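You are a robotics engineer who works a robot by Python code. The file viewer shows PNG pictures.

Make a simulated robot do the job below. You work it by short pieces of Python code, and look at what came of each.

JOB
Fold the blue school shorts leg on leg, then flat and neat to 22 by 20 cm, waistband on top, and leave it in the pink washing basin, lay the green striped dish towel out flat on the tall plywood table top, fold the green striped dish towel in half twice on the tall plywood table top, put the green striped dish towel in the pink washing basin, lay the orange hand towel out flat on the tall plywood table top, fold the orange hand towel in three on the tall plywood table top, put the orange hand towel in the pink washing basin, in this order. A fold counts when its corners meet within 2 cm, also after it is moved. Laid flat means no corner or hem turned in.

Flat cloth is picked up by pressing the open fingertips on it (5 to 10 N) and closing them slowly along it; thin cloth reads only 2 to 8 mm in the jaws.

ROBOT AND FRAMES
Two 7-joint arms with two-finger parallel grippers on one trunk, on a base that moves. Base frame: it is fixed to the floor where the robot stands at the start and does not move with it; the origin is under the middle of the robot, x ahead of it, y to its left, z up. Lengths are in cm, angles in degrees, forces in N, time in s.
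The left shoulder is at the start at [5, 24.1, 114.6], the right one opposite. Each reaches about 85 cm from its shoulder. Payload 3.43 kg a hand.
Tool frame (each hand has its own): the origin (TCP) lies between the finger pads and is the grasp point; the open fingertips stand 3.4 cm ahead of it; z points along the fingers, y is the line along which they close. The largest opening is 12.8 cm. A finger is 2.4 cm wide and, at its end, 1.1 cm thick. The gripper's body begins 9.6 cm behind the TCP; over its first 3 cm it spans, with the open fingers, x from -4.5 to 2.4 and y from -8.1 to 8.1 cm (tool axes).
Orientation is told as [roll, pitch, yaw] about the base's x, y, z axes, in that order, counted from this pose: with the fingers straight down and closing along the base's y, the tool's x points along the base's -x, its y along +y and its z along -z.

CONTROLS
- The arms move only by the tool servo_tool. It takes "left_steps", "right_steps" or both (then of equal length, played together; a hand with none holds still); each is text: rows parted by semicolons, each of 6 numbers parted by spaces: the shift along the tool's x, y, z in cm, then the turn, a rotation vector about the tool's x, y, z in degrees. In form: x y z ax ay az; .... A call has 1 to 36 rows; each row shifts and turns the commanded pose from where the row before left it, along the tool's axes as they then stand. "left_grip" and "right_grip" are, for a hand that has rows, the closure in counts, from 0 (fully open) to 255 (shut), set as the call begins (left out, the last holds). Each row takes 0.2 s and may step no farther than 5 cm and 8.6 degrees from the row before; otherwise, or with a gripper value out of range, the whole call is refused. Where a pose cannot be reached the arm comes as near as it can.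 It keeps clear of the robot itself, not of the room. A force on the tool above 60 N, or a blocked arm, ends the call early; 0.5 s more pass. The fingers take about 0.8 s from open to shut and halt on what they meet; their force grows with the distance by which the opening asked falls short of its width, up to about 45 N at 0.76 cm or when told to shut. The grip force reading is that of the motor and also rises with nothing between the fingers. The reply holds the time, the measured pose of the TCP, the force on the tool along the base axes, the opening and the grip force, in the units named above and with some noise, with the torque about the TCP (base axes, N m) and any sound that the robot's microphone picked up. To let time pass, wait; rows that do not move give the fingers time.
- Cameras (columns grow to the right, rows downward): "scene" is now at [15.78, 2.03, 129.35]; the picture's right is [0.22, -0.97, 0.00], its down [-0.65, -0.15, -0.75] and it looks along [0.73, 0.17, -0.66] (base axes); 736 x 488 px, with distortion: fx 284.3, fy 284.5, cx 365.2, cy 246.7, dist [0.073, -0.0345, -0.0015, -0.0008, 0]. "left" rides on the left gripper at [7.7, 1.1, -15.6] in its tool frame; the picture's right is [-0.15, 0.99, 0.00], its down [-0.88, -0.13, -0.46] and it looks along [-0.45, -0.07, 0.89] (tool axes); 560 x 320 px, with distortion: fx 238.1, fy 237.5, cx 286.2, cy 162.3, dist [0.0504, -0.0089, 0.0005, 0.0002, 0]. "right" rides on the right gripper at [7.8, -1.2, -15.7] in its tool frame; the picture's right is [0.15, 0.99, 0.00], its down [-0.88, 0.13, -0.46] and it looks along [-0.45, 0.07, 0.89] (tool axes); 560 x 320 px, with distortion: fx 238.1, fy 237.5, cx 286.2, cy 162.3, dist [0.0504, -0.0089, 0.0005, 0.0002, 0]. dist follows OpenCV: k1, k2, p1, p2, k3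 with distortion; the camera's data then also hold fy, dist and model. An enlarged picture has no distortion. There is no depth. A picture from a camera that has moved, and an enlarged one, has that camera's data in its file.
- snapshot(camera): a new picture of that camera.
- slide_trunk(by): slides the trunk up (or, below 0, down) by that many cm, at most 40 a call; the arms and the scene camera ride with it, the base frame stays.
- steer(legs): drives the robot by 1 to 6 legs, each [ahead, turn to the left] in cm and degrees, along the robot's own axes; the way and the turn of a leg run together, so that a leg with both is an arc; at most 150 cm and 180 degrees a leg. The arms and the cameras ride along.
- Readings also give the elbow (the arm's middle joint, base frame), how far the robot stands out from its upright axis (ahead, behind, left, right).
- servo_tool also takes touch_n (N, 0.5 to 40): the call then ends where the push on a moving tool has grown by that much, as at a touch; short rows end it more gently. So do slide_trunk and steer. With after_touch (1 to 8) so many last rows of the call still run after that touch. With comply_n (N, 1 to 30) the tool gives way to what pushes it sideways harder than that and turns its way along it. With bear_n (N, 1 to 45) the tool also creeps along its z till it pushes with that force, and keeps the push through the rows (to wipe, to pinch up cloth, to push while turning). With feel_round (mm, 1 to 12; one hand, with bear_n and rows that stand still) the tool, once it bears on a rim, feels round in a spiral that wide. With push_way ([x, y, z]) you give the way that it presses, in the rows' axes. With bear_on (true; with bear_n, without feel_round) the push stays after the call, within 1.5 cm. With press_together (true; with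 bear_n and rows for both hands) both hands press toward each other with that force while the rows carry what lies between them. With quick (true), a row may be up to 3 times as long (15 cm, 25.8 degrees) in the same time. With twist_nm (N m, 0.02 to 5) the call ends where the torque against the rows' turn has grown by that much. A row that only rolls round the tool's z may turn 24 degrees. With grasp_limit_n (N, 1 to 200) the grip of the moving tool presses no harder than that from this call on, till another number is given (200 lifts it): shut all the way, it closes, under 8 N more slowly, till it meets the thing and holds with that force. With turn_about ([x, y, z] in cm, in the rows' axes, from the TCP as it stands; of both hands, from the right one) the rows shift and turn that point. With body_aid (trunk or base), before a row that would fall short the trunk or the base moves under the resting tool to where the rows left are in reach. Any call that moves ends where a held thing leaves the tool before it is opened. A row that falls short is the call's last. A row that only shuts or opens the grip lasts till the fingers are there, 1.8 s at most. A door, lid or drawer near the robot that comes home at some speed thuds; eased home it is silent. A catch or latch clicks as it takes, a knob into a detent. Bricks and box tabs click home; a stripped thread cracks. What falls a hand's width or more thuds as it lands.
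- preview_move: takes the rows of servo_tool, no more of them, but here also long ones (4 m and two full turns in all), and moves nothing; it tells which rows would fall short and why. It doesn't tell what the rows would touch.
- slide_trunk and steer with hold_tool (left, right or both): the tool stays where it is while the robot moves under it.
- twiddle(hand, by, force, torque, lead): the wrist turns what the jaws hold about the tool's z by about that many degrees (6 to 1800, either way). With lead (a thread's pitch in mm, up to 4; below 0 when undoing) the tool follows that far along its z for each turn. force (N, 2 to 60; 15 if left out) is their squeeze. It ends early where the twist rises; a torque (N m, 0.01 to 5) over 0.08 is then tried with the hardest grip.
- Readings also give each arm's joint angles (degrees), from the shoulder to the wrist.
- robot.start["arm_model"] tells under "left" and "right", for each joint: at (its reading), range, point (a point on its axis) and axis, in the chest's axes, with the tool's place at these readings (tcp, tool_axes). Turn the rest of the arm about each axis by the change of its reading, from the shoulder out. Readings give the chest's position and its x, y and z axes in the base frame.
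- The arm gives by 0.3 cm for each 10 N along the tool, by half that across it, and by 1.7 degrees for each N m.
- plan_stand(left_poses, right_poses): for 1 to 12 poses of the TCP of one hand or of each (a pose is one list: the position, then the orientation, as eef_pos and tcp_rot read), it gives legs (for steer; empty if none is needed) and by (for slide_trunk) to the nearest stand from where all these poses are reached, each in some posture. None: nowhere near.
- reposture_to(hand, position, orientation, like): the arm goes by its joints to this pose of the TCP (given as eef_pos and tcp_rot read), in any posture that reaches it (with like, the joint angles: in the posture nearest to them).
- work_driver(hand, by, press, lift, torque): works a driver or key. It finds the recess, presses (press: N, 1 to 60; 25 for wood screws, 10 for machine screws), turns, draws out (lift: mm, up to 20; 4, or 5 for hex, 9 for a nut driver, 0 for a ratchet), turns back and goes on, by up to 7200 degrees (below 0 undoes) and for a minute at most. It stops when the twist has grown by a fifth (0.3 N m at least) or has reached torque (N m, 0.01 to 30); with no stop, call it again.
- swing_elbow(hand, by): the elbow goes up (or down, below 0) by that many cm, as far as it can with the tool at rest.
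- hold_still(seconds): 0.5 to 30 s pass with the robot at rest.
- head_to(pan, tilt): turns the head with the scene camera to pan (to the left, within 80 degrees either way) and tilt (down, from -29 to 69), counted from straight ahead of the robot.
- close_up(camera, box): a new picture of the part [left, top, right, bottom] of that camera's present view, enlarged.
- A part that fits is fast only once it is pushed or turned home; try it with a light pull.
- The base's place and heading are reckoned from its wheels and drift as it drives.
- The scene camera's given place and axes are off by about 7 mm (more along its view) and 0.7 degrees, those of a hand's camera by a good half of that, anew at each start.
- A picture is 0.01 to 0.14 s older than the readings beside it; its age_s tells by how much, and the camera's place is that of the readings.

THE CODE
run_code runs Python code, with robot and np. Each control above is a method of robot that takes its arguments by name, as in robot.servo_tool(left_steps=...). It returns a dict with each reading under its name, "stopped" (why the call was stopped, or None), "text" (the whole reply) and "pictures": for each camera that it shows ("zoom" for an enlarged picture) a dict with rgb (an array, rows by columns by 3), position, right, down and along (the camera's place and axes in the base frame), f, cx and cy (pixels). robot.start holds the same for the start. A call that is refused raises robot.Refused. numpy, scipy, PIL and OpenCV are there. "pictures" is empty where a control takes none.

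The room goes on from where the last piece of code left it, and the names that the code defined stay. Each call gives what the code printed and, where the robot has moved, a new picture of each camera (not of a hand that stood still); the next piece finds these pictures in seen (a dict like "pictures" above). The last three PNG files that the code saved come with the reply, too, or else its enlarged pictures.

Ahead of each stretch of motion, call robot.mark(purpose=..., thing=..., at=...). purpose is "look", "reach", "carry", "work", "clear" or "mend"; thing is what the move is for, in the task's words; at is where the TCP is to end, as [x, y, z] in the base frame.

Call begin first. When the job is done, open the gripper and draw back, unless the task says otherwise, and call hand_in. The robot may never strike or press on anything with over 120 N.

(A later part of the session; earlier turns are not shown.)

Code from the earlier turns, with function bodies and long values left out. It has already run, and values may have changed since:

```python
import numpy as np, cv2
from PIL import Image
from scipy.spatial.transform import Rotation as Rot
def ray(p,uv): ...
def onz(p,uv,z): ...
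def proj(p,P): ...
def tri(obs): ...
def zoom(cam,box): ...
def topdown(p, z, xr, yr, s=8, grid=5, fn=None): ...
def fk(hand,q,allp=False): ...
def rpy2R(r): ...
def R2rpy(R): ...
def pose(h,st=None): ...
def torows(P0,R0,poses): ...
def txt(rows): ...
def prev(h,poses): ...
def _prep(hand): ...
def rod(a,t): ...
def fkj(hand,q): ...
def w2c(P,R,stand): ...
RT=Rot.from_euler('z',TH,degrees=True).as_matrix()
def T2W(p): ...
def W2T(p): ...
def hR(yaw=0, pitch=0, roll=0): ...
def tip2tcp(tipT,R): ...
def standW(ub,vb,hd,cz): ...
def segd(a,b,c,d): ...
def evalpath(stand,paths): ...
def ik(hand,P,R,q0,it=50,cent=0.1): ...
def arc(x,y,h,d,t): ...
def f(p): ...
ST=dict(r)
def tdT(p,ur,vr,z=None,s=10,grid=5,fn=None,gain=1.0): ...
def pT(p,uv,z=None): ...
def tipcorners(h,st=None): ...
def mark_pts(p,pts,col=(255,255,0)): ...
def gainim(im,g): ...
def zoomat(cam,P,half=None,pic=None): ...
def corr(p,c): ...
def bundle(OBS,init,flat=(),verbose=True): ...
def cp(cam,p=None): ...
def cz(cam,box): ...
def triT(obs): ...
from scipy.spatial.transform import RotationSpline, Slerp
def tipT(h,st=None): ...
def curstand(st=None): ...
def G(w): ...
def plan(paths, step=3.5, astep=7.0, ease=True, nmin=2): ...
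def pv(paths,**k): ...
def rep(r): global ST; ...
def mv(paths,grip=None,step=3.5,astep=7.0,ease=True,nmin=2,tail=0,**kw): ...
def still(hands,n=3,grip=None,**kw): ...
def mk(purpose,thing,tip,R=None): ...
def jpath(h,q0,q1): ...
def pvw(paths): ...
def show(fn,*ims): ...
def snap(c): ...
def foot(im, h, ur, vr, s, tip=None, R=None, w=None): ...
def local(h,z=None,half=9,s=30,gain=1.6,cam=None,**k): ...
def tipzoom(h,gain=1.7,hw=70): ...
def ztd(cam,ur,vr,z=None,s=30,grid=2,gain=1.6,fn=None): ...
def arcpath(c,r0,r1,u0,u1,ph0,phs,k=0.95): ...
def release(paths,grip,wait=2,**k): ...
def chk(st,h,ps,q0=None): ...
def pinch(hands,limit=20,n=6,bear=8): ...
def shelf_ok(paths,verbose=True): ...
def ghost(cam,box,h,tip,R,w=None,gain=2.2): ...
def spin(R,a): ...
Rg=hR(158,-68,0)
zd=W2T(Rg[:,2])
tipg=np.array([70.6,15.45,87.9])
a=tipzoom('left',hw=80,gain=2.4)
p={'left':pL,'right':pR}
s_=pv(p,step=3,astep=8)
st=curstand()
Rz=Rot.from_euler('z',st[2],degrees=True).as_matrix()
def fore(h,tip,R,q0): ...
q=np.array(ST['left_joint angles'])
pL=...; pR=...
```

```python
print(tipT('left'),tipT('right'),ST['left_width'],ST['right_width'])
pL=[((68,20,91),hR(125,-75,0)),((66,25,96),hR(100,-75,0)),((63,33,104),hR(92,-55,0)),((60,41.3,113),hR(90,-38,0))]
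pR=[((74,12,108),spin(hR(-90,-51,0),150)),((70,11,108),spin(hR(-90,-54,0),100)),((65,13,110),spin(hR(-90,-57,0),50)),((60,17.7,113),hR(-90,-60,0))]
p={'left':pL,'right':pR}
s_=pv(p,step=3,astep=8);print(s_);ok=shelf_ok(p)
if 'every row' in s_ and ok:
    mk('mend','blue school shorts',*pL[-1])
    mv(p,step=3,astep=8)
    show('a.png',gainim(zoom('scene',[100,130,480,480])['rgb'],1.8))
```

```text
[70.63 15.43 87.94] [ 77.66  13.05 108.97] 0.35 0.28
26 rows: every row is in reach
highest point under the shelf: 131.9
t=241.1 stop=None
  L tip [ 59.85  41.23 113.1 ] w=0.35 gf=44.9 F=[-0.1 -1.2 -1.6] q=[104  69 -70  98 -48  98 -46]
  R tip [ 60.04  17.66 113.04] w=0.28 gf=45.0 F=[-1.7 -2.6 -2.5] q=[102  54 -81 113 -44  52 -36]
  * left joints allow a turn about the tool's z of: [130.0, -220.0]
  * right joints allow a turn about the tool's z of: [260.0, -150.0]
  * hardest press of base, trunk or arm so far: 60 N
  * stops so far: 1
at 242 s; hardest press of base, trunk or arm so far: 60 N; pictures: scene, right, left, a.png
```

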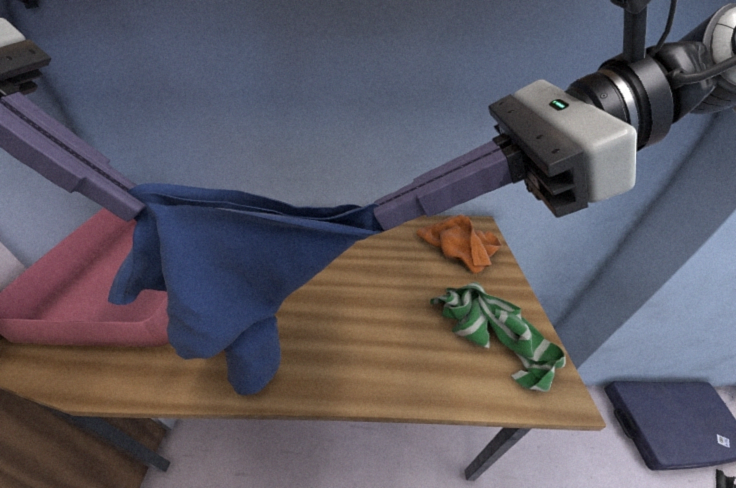

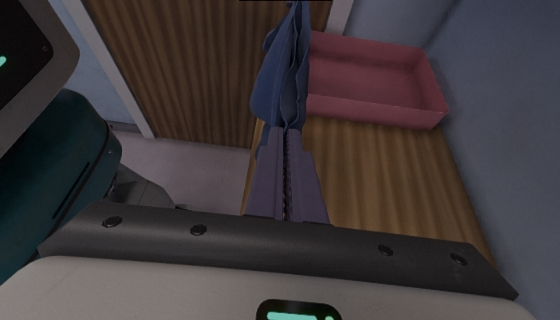

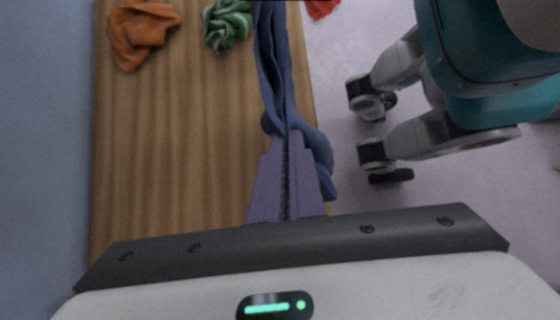

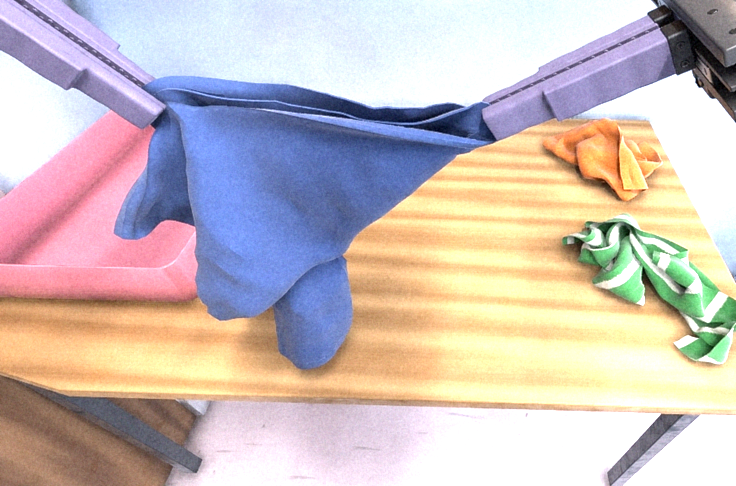

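```python
mk('mend','blue school shorts',(59.9,43.4,113.1),hR(90,-38,0))
still(['left'],n=2,grip={'left':0},grasp_limit_n=8)
mv({'left':[((59.9,43.4,113.3),hR(90,-38,0))]},step=0.6,touch_n=16,tail=2)
show('a.png',gainim(zoom('scene',[60,130,480,480])['rgb'],1.8),tipzoom('left',hw=80,gain=2.2))
```

```text
t=243.6 stop=None
  L tip [ 59.76  41.13 113.08] w=0.40 gf=9.6 F=[-0.5 -1.  -0.8] q=[104  69 -70  98 -48  98 -46]
  R tip [ 60.04  17.66 113.01] w=0.28 gf=45.3 F=[-1.4 -3.5 -3. ] q=[102  54 -81 113 -44  52 -36]
  * left joints allow a turn about the tool's z of: [130.0, -220.0]
  * hardest press of base, trunk or arm so far: 60 N
  * stops so far: 1
t=245.6 stop=None
  L tip [ 59.95  43.3  113.29] w=0.40 gf=8.3 F=[-2.5 -4.8 -1. ] q=[104  70 -69  95 -47 100 -49]
  R tip [ 60.02  17.81 113.02] w=0.28 gf=45.0 F=[-0.4  0.4 -2.3] q=[102  53 -81 113 -45  52 -36]
  * left joints allow a turn about the tool's z of: [130.0, -230.0]
  * hardest press of base, trunk or arm so far: 60 N
  * stops so far: 1
at 247 s; hardest press of base, trunk or arm so far: 60 N; pictures: scene, left, a.png
```

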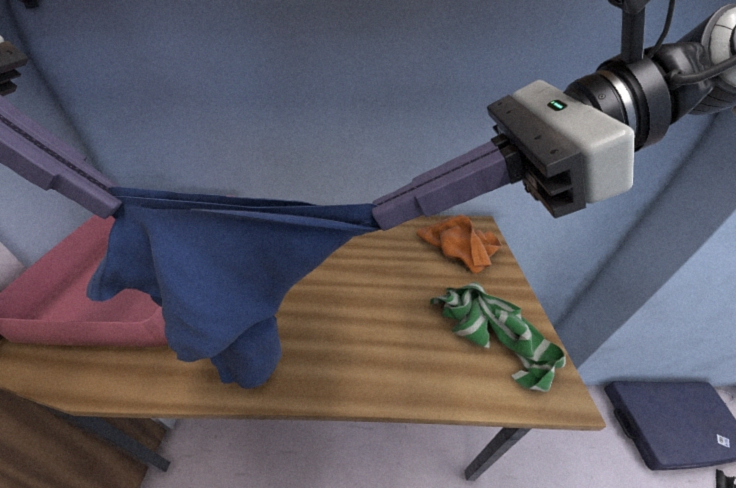

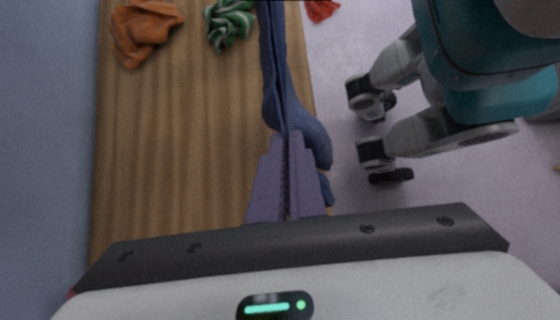

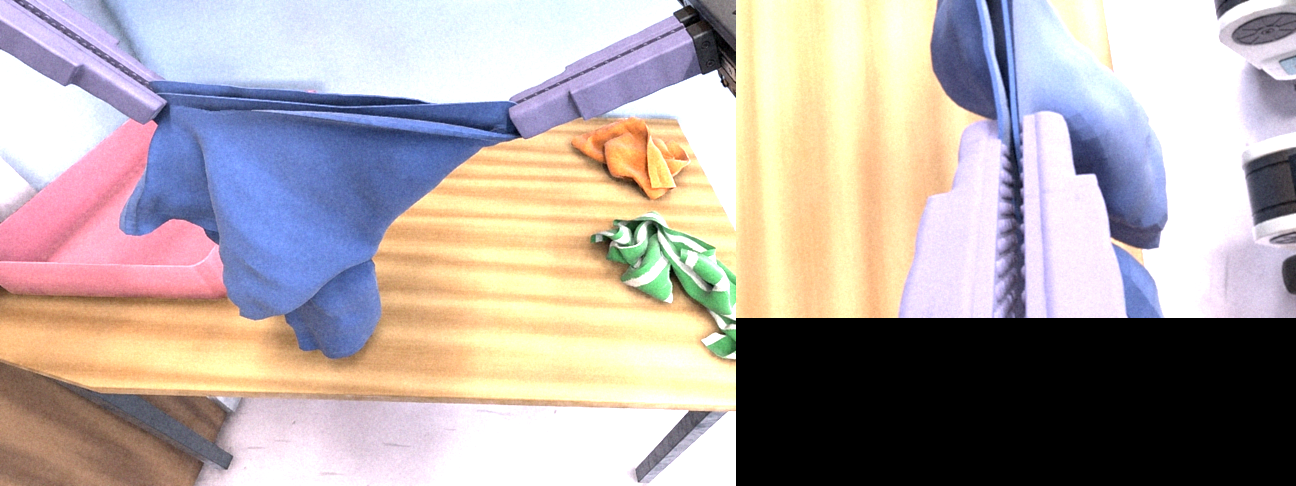

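```python
mv({'left':[((59.95,44.4,113.4),hR(90,-36,0))]},step=0.4,touch_n=10,tail=3)
show('a.png',gainim(zoom('scene',[50,150,250,282])['rgb'],2.0),tipzoom('left',hw=60,gain=2.2))
```

```text
t=248.6 stop=None
  L tip [ 59.95  44.3  113.43] w=0.35 gf=7.3 F=[-1.7 -6.3 -0.5] q=[105  69 -69  94 -49 103 -49]
  R tip [ 59.99  17.85 112.99] w=0.28 gf=44.7 F=[-1.   1.1 -3.3] q=[102  53 -81 113 -45  52 -36]
  * left joints allow a turn about the tool's z of: [130.0, -230.0]
  * hardest press of base, trunk or arm so far: 60 N
  * stops so far: 1
at 251 s; hardest press of base, trunk or arm so far: 60 N; pictures: scene, left, a.png
```

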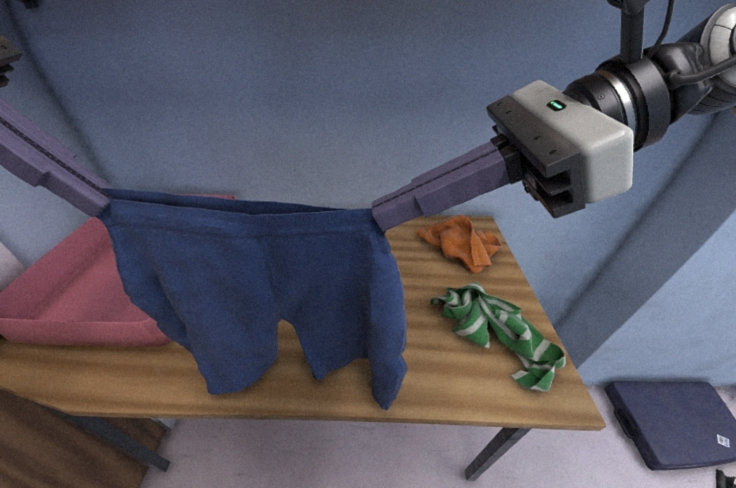

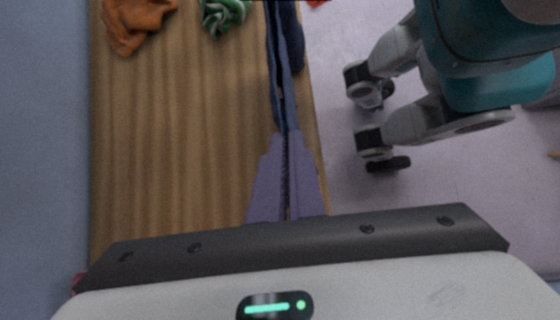

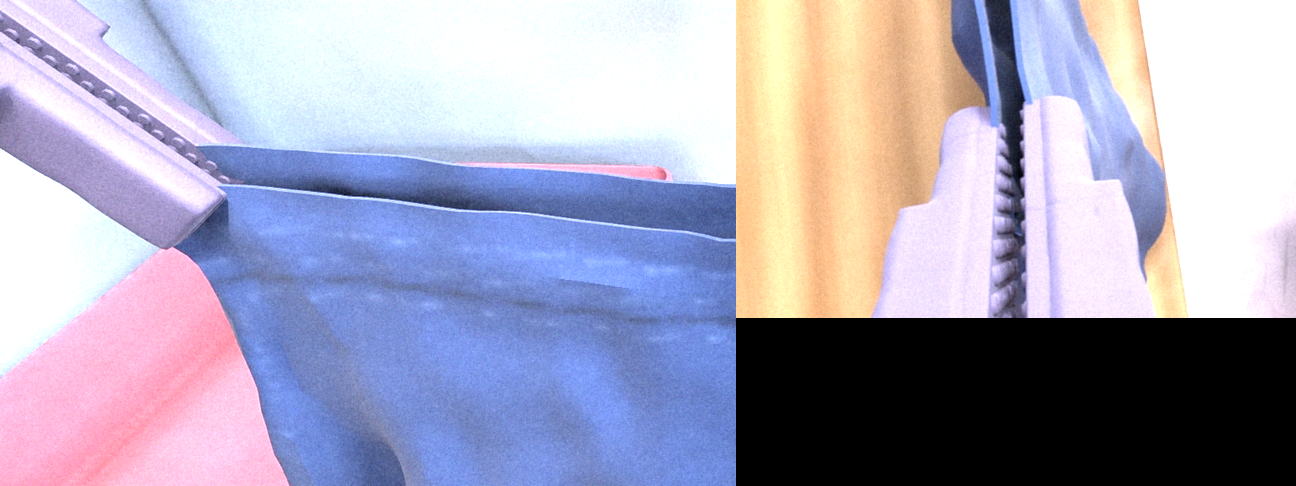

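```python
still(['left'],n=2,grip={'left':0},grasp_limit_n=35)
mv({'left':[((59.95,43.7,113.1),hR(90,-40,0))]},step=1)
za=cz('scene',[100,230,430,430]);show('a.png',gainim(za['rgb'],2.0))
zb=cz('left',[220,0,380,150]);zc=cz('right',[200,0,380,170]);show('b.png',gainim(zb['rgb'],2.2),gainim(zc['rgb'],2.4))
```

```text
t=256.0 stop=None
  L tip [ 59.93  44.33 113.41] w=0.30 gf=44.8 F=[-1.7 -6.5 -0.4] q=[105  69 -69  94 -49 103 -49]
  R tip [ 59.99  17.86 112.99] w=0.28 gf=44.4 F=[-0.9  1.3 -3.3] q=[102  53 -81 113 -45  52 -36]
  * left joints allow a turn about the tool's z of: [130.0, -230.0]
  * hardest press of base, trunk or arm so far: 60 N
  * stops so far: 1
t=257.2 stop=None
  L tip [ 59.97  43.88 113.07] w=0.30 gf=45.2 F=[-1.5 -0.9 -0.8] q=[102  71 -69  94 -47 100 -50]
  R tip [ 60.03  17.71 112.98] w=0.28 gf=45.4 F=[-1.  -0.3 -3.6] q=[102  54 -81 113 -45  52 -36]
  * left joints allow a turn about the tool's z of: [130.0, -230.0]
  * hardest press of base, trunk or arm so far: 60 N
  * stops so far: 1
at 259 s; hardest press of base, trunk or arm so far: 60 N; pictures: scene, left, a.png, b.png
```

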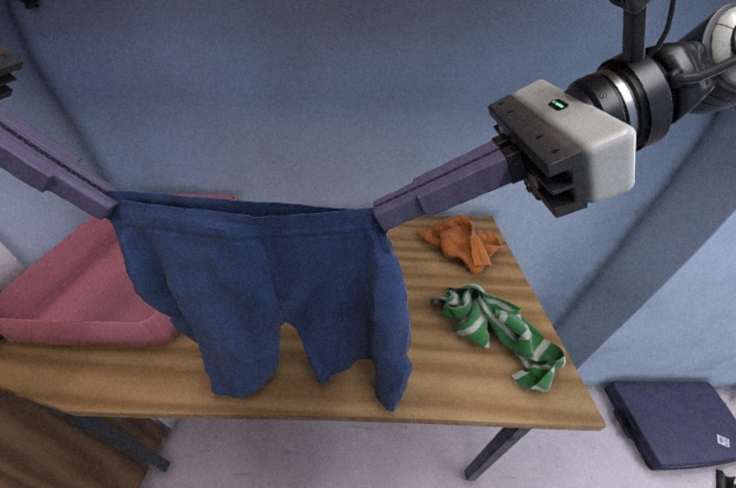

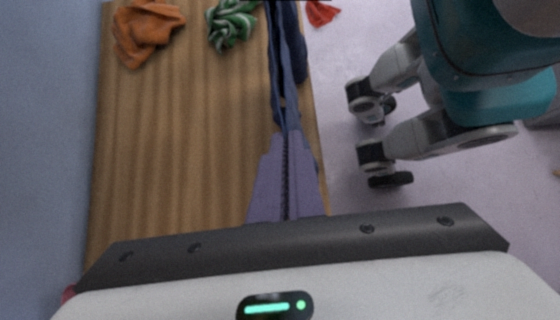

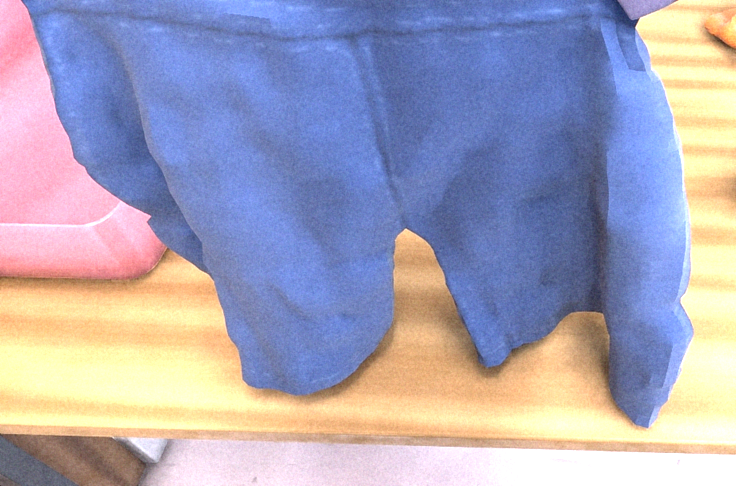

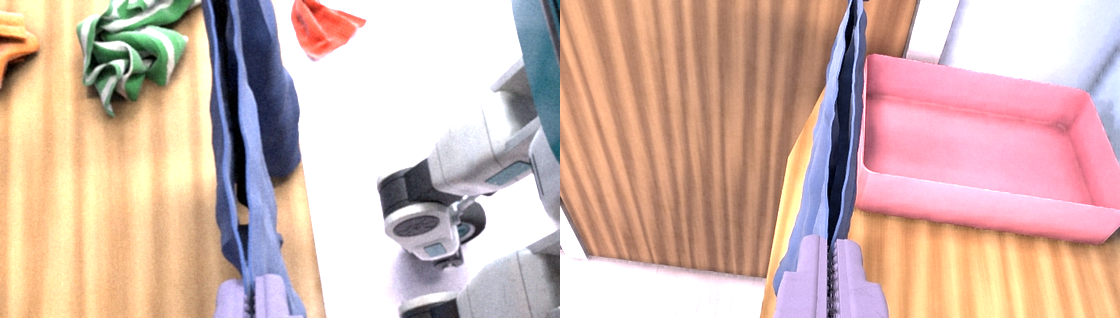

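```python
mk('carry','blue school shorts',(47.5,48,80),hR(90,-33,0))
rep(robot.steer(legs=[[-10,-5.6]]))
print(W2T([*curstand()[:2],0]),curstand())
c=34.9;hw=13.05
def two(u,c,z,hw,pl,pr,roll=0,yaw=0):
    d=np.array([-np.sin(np.radians(yaw)),np.cos(np.radians(yaw)),0])*hw;m=np.array([u,c,z])
    Ry=RT@Rot.from_euler('z',yaw,degrees=True).as_matrix()@Rot.from_euler('y',roll,degrees=True).as_matrix()@RT.T  # roll>0: hands lean away from the robot
    return (m+d,Ry@hR(90,pl,0)),(m-d,Ry@hR(-90,pr,0))
def both(lst):
    return {'left':[a for a,b in lst],'right':[b for a,b in lst]}
p=both([two(47.5,30,108,hw,-39,-58),two(47,34,92,hw,-35,-52),two(48,c,81,hw,-33,-49),two(53,c,79.6,hw,-32,-48),two(58,c,79.5,hw,-32,-48)])
s_=pv(p,step=3.5);print(s_)
if 'every row' in s_:
    mv(p,step=3.3)
    show('a.png',gainim(zoom('scene',[120,230,480,488])['rgb'],1.9))
```

```text
t=260.6 stop=None
  L tip [ 52.54  40.24 113.09] w=0.30 gf=45.1 F=[-1.  -3.1  0.1] q=[102  71 -69  95 -47 100 -50]
  R tip [ 49.99  14.25 112.98] w=0.28 gf=45.1 F=[-1.7 -0.4 -3.1] q=[102  54 -81 113 -44  52 -36]
  * hardest press of base, trunk or arm so far: 60 N
  * stops so far: 1
[10.31780593 17.9761559   0.        ] (7.48, 19.33, np.float64(3.1013258197622644), 114.4)
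14 rows: every row is in reach
t=265.0 stop=None
  L tip [57.93 47.95 79.51] w=0.30 gf=44.8 F=[-1.5 -0.6 -1.7] q=[ 77  74 -95  87 -59  65 -84]
  R tip [57.95 21.9  79.55] w=0.28 gf=44.9 F=[-3.6  0.1 -2.6] q=[ 73  25 -96  81 -62  42 -60]
  * left joints allow a turn about the tool's z of: [90.0, -260.0]
  * right joints allow a turn about the tool's z of: [290.0, -110.0]
  * hardest press of base, trunk or arm so far: 60 N
  * stops so far: 1
at 266 s; hardest press of base, trunk or arm so far: 60 N; pictures: scene, right, left, a.png
```

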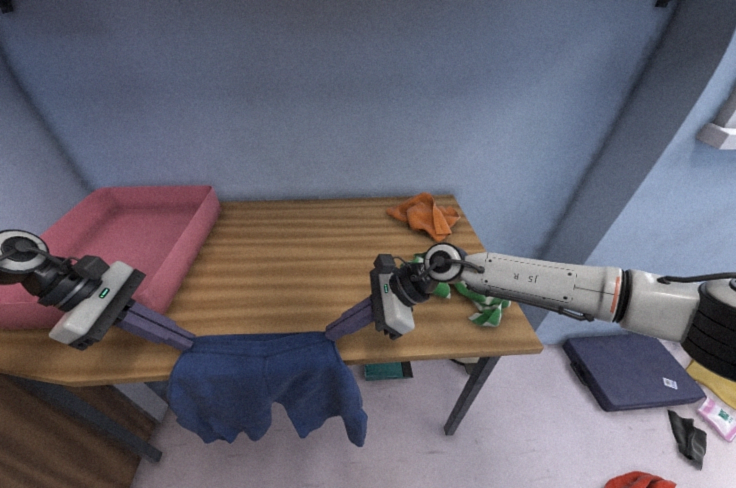

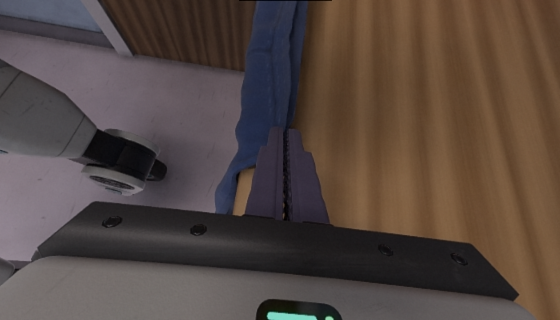

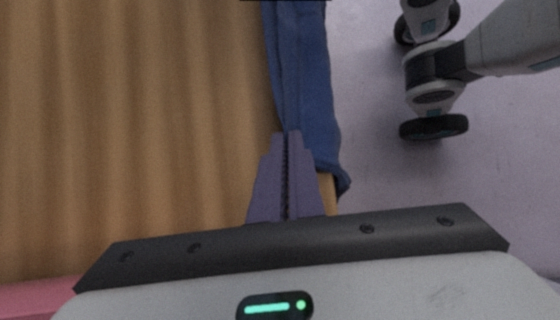

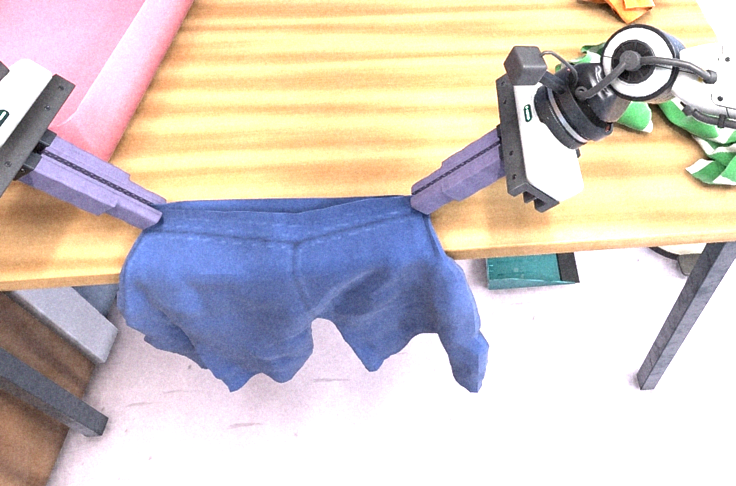

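```python
S=snap('scene');e=pT(S,[(100,381),(430,359),(540,348)]);print(e,pT(S,[(152,333)],76.3))
if abs(e[1][0]-54.3)<2:
    mk('carry','blue school shorts',(82,45.6,79.5),hR(90,-32,0))
    rep(robot.steer(legs=[[24.2,0]]))
    print(W2T([*curstand()[:2],0]),curstand())
    show('a.png',ztd('scene',(50,100),(0,62),z=76.4,s=13,grid=5,gain=1.5))
```

```text
[[ 53.61  62.95  75.9 ]
 [ 53.41   2.38  75.9 ]
 [ 54.58 -20.15  75.9 ]] [[62.81 58.22 76.3 ]]
t=272.7 stop=None
  L tip [82.42 45.56 79.44] w=0.30 gf=44.9 F=[-1.  -0.1 -2. ] q=[ 77  74 -95  87 -59  65 -84]
  R tip [82.37 19.5  79.47] w=0.28 gf=45.3 F=[-1.4  0.2 -2.2] q=[ 73  25 -96  81 -62  42 -60]
  * hardest press of base, trunk or arm so far: 60 N
  * stops so far: 1
[34.77581351 15.63973448  0.        ] (32.01, 20.72, np.float64(3.0209183667167467), 114.39)
at 274 s; hardest press of base, trunk or arm so far: 60 N; pictures: scene, right, left, a.png
```

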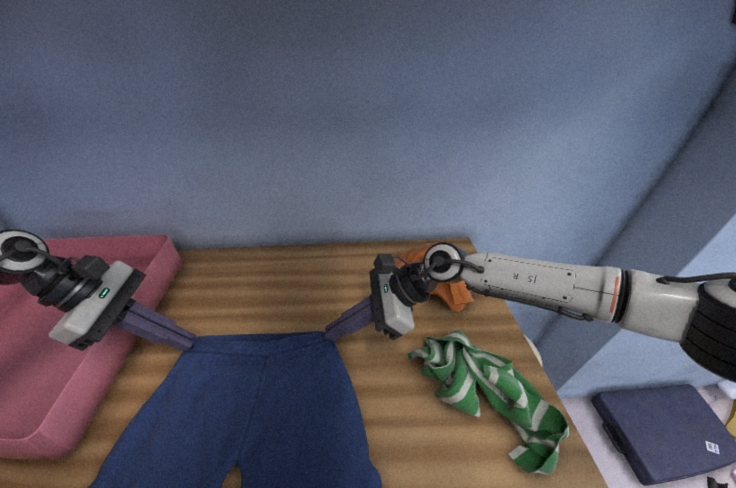

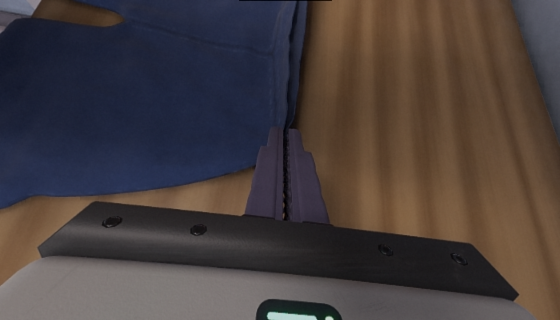

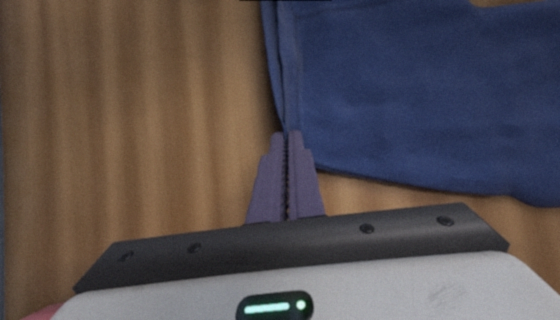

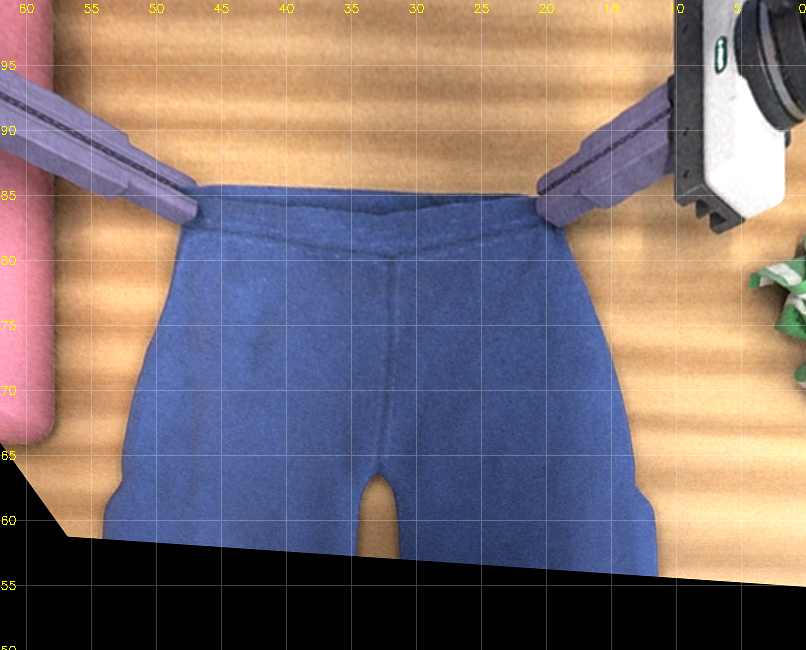

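```python
p=both([two(91,32.5,79,13.05,-29,-46,roll=-6),two(98.3,32.5,77.6,13.05,-27,-45,roll=-12)])
s_=pv(p,step=2.5);print(s_)
if 'every row' in s_:
    mk('carry','blue school shorts',*p['left'][-1])
    mv(p,step=2.5)
    show('a.png',ztd('scene',(56,106),(0,62),z=76.4,s=13,grid=5,gain=1.5))
```

```text
8 rows: every row is in reach
t=276.7 stop=None
  L tip [98.24 45.49 77.7 ] w=0.30 gf=45.1 F=[-1.3  0.1  0.7] q=[ 75  52 -90  55 -63  62 -94]
  R tip [98.14 19.53 77.81] w=0.28 gf=44.4 F=[-3.7 -0.6 -0.8] q=[ 71  -2 -84  24 -57  56 -94]
  * left joints allow a turn about the tool's z of: [80.0, -280.0]
  * right joints allow a turn about the tool's z of: [270.0, -80.0]
  * hardest press of base, trunk or arm so far: 60 N
  * stops so far: 1
at 277 s; hardest press of base, trunk or arm so far: 60 N; pictures: scene, right, left, a.png
```

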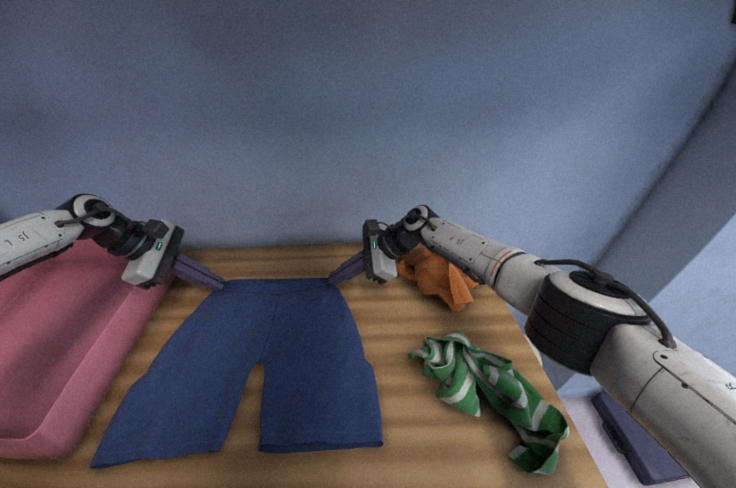

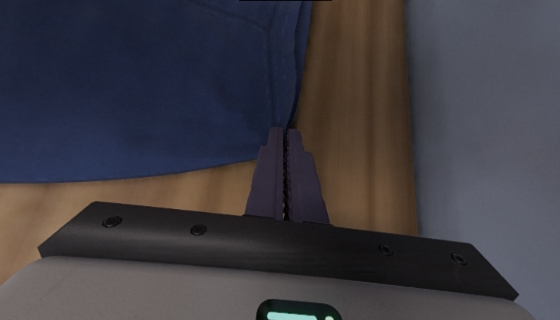

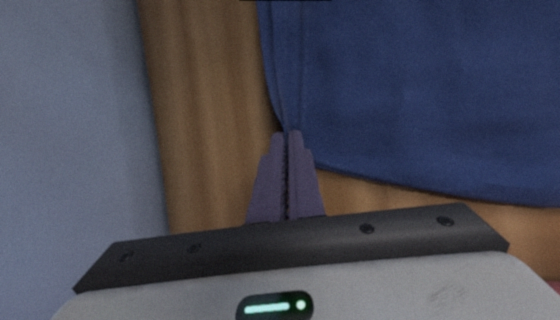

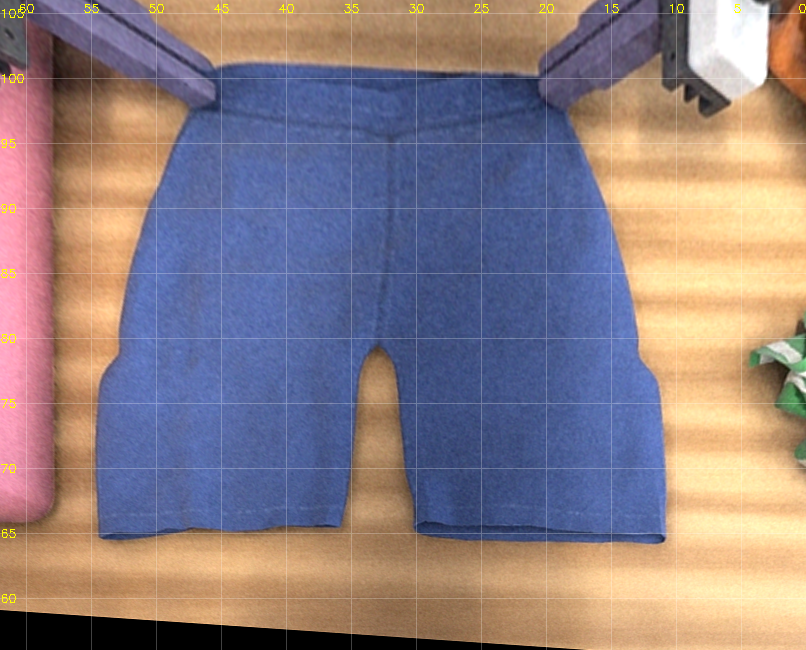

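```python
p=snap('scene');Image.fromarray(gainim(p['rgb'],1.3)).resize((1472,976)).save('a.png')
show('b.png',ztd('scene',(56,108),(4,60),s=18,grid=5,gain=1.8))
show('c.png',gainim(snap('left')['rgb'],1.5),gainim(snap('right')['rgb'],1.5))
print(tipT('left'),tipT('right'))
```

```text
[98.24 45.49 77.7 ] [98.14 19.53 77.81]
at 277 s; hardest press of base, trunk or arm so far: 60 N; pictures: a.png, b.png, c.png
```

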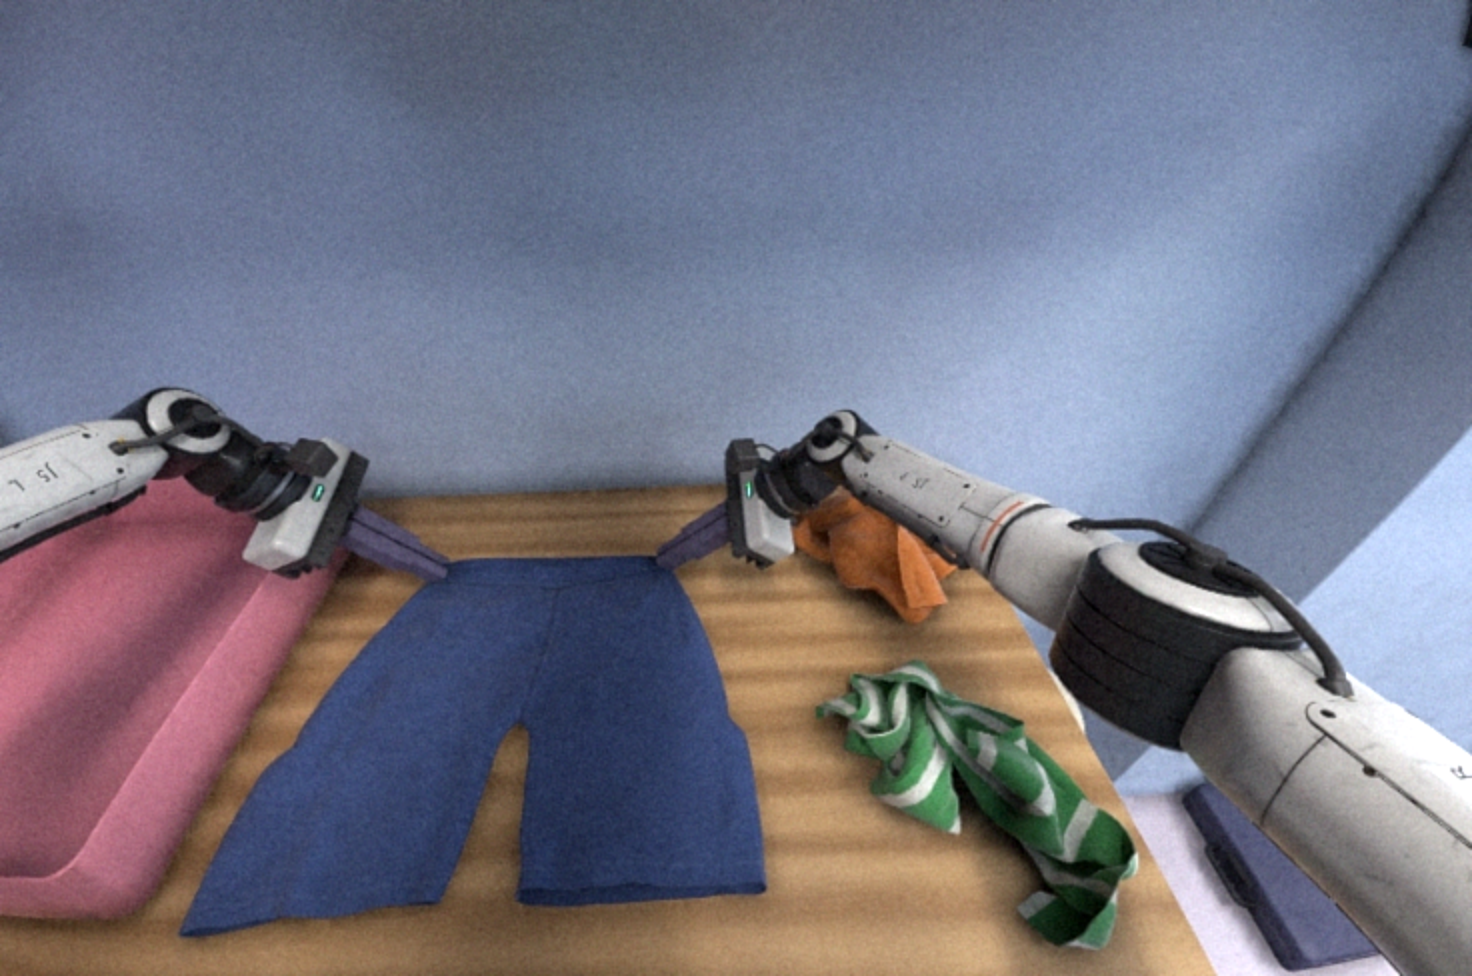

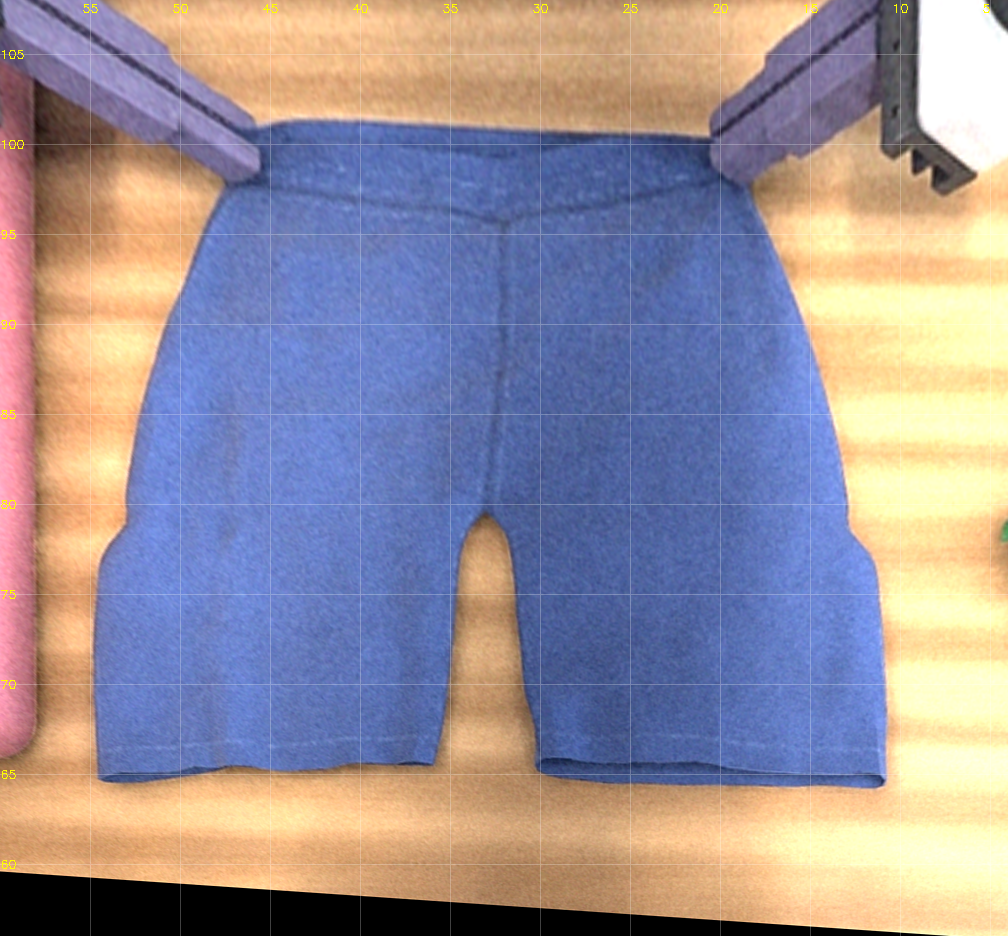

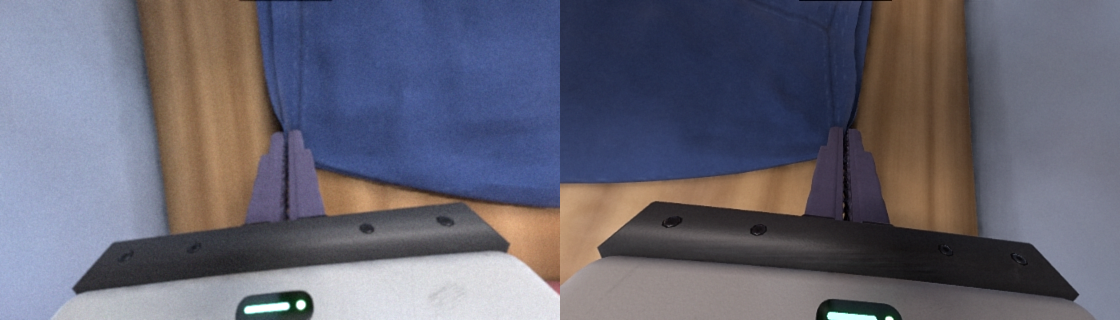

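```python
a=zoom('scene',[80,400,240,480])['rgb'];b=zoom('scene',[250,400,400,475])['rgb']
show('a.png',gainim(a,2.4));show('b.png',gainim(b,2.6))
show('c.png',gainim(zoom('scene',[100,300,260,460])['rgb'],2.4),gainim(zoom('scene',[250,290,410,450])['rgb'],2.6))
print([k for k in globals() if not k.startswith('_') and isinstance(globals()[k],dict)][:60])
```

```text
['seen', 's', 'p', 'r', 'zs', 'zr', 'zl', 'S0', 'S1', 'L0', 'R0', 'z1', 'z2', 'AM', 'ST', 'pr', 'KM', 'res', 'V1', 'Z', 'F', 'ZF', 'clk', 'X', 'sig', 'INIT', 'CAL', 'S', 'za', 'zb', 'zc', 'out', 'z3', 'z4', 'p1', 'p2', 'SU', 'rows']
at 277 s; hardest press of base, trunk or arm so far: 60 N; pictures: a.png, b.png, c.png
```

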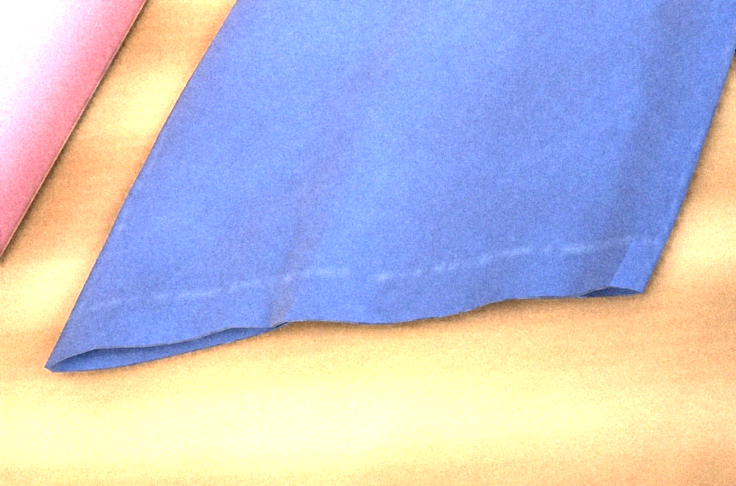

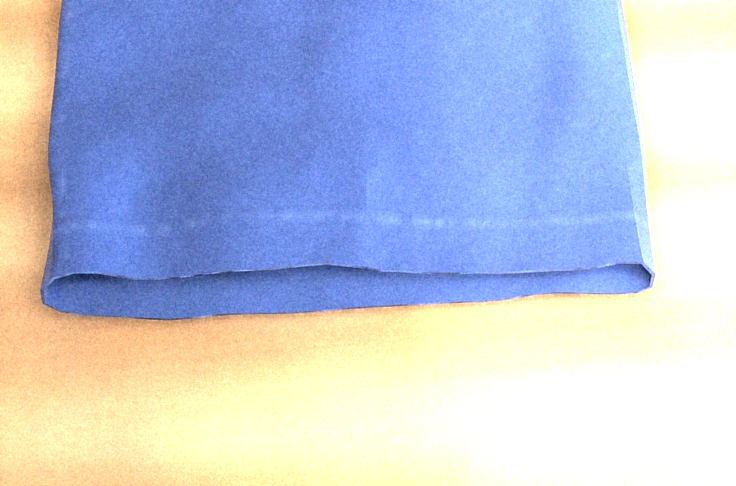

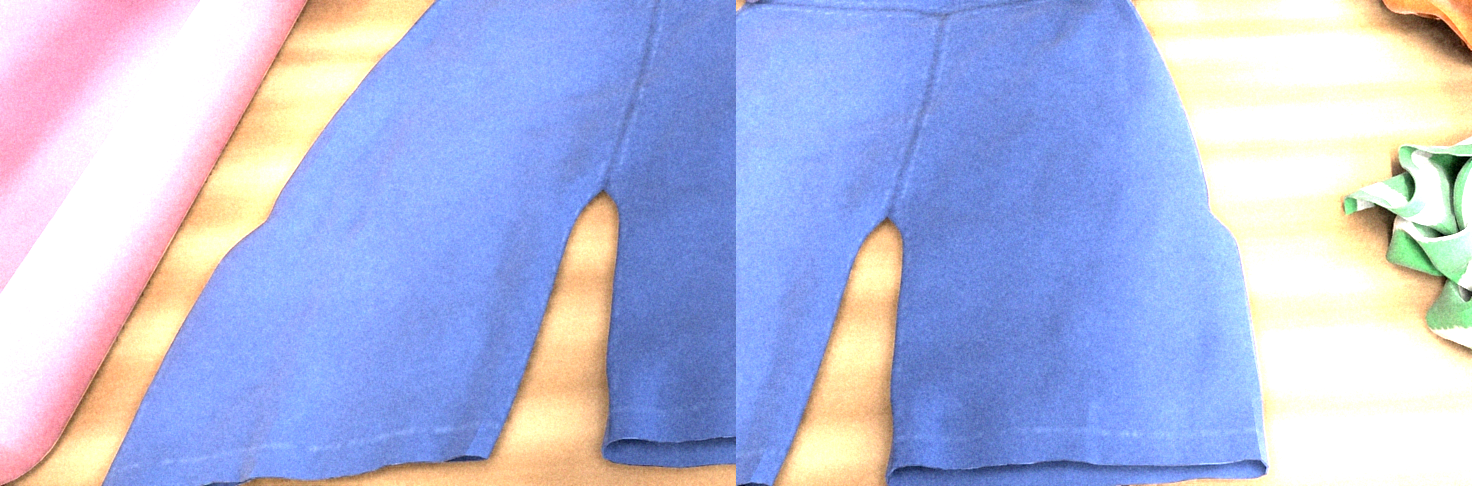

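```python
print({k:v for k,v in ST.items() if 'elbow' in k or 'stands' in k or 'robot' in k or 'chest' in k or 'trunk' in k})
print(W2T(ST['left_elbow']),W2T(ST['right_elbow']))
def elb(h,q,st):
    pt=fkj(h,q)[3];Rz=Rot.from_euler('z',st[2],degrees=True).as_matrix()
    return W2T(Rz@pt[3]+[st[0],st[1],st[3]]).round(0)
def chk2(st,h,ps,q0=None):
    q=np.array(ST[h+'_joint angles'] if q0 is None else q0,float)
    for tip,R in ps:
        q,e,a,el=ik(h,*w2c(tip2tcp(tip,R),R,st),q,it=80)
        print('  ',h[0],np.round(tip,1),'err %.1f/%.1f'%(e,a),q.round().astype(int),'elbow',elb(h,q,st),'wrist',W2T(tip2tcp(tip,R)-23.6*R[:,2]).round(0))
    return q
print(elb('left',np.array(ST['left_joint angles']),curstand()))
for hd,cz_ in ((22,114.4),(27,114.4),(27,108)):
    st=standW(34.8,15.6,hd,cz_);print(hd,cz_)
    chk2(st,'left',[((66.5,12.5,76.5),hR(0,10,-1)),((66.5,32,94),hR(0,8,-15)),((66.5,51,77.5),hR(0,5,-19))])
    chk2(st,'right',[((98.5,19.5,76.5),hR(0,14)),((98.5,32,88),hR(0,25)),((98.5,43.5,78),hR(0,35,0)),((98.5,43.5,78),hR(0,40,5))])
```

```text
{'left_elbow': [54.4, 69.2, 109.0], 'right_elbow': [67.2, 1.8, 104.5], 'trunk travel left (down, up)': [-31.5, 8.6], 'robot x, y, heading': [31.88, 20.28, 2.9], 'stands out': [69.0, 28.0, 53.0, 29.0], 'chest position': [31.87, 20.7, 114.4], 'chest axes': [[0.9986, 0.0527, 0.0], [-0.0527, 0.9986, 0.0001], [0.0, -0.0001, 1.0]], 'hardest press of base, trunk or arm so far': '60 N'}
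[ 64.2413162   60.17518835 109.        ] [ 66.69905867  -8.38543812 104.5       ]
[ 64.  60. 109.]
22 114.4
   l [66.5 12.5 76.5] err 0.0/0.0 [  79  -13 -103   99 -113   81  -87] elbow [ 61.  43. 108.] wrist [ 62.  13. 103.]
   l [66.5 32.  94. ] err 0.0/0.0 [  96   36  -86  122  -82   77 -117] elbow [ 48.  65. 117.] wrist [ 63.  39. 120.]
   l [66.5 51.  77.5] err 0.0/0.0 [  70   59  -85  103  -86   69 -162] elbow [ 36.  70. 108.] wrist [ 64.  60. 103.]
   r [98.5 19.5 76.5] err 0.0/0.0 [  84   28 -102   74 -105   69 -108] elbow [ 79.  -6. 111.] wrist [ 92.  20. 103.]
   r [98.5 32.  88. ] err 0.0/0.0 [  94   10 -101   66 -107   77  -99] elbow [ 78.   3. 116.] wrist [ 87.  32. 112.]
   r [98.5 43.5 78. ] err 0.1/0.3 [  75  -23  -95   17 -130   64 -105] elbow [ 68.  18. 107.] wrist [ 83.  43. 100.]
   r [98.5 43.5 78. ] err 0.0/0.0 [  79  -13 -108   40 -128   62  -88] elbow [ 72.  14. 108.] wrist [81. 41. 99.]
27 114.4
   l [66.5 12.5 76.5] err 0.0/0.0 [  76  -17 -102   95 -114   82  -92] elbow [ 58.  43. 107.] wrist [ 62.  13. 103.]
   l [66.5 32.  94. ] err 0.0/0.0 [  95   30  -85  118  -82   78 -120] elbow [ 47.  64. 117.] wrist [ 63.  39. 120.]
   l [66.5 51.  77.5] err 0.0/0.0 [  71   51  -85   98  -87   71 -164] elbow [ 36.  69. 108.] wrist [ 64.  60. 103.]
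   r [98.5 19.5 76.5] err 0.0/0.0 [  84   37 -102   80 -107   70 -104] elbow [ 81.  -7. 111.] wrist [ 92.  20. 103.]
   r [98.5 32.  88. ] err 0.0/0.0 [  95   18 -102   73 -108   79  -95] elbow [ 80.   3. 117.] wrist [ 87.  32. 112.]
   r [98.5 43.5 78. ] err 0.0/0.0 [  80  -10 -106   37 -121   68  -93] elbow [ 73.  16. 108.] wrist [ 83.  43. 100.]
   r [98.5 43.5 78. ] err 0.0/0.0 [  81   -4 -110   51 -128   64  -81] elbow [ 76.  14. 109.] wrist [81. 41. 99.]
27 108
   l [66.5 12.5 76.5] err 0.0/0.0 [  89  -17  -98   98 -102   81  -90] elbow [ 59.  43. 107.] wrist [ 62.  13. 103.]
   l [66.5 32.  94. ] err 0.0/0.0 [ 104   29  -82  114  -72   81 -121] elbow [ 46.  64. 115.] wrist [ 63.  39. 120.]
   l [66.5 51.  77.5] err 0.0/0.0 [  77   52  -82  102  -82   78 -161] elbow [ 36.  69. 104.] wrist [ 64.  60. 103.]
   r [98.5 19.5 76.5] err 0.0/0.0 [  91   39 -101   84 -102   76 -105] elbow [ 81.  -8. 108.] wrist [ 92.  20. 103.]
   r [98.5 32.  88. ] err 0.0/0.0 [ 102   18 -102   73 -101   82  -97] elbow [ 80.   3. 114.] wrist [ 87.  32. 112.]
   r [98.5 43.5 78. ] err 0.0/0.0 [  87   -7 -105   45 -117   73  -93] elbow [ 75.  15. 106.] wrist [ 83.  43. 100.]
   r [98.5 43.5 78. ] err 0.0/0.0 [  89   -1 -108   58 -124   70  -83] elbow [ 77.  13. 107.] wrist [81. 41. 99.]
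at 277 s; hardest press of base, trunk or arm so far: 60 N; pictures: none, as the robot has not moved
```

```python
RL=pose('left')[1];RR=pose('right')[1]
def slerp(A,B,t): return Slerp([0,1],Rot.from_matrix(np.array([A,B])))(t).as_matrix()
RLe=hR(0,10,-1);RRe=hR(0,20,0)
paths={'left':[((99.9,46.2,77.9),RL),((100.3,47.2,82),RL),((90,42,89),slerp(RL,RLe,0.4)),((69,25,87),RLe)],
       'right':[((99.8,18.8,78.0),RR),((100.2,17.8,82),RR),((98.5,17.5,86),slerp(RR,RRe,0.4)),((96.5,18.5,85),RRe)]}
print(pv(paths));print(shelf_ok(paths))
import cv2
show('a.png',tipzoom('left',2.2),tipzoom('right',2.4))
```

```text
18 rows: right hand would fall short: row 1 (row 1: the arm is stretched; short by 0.9 cm and 0.0 degrees; another posture of the arm reaches the last pose; with body_aid the robot looks for a place from which the rows are in reach)
highest point under the shelf: 123.5
True
at 277 s; hardest press of base, trunk or arm so far: 60 N; pictures: scene, a.png
```

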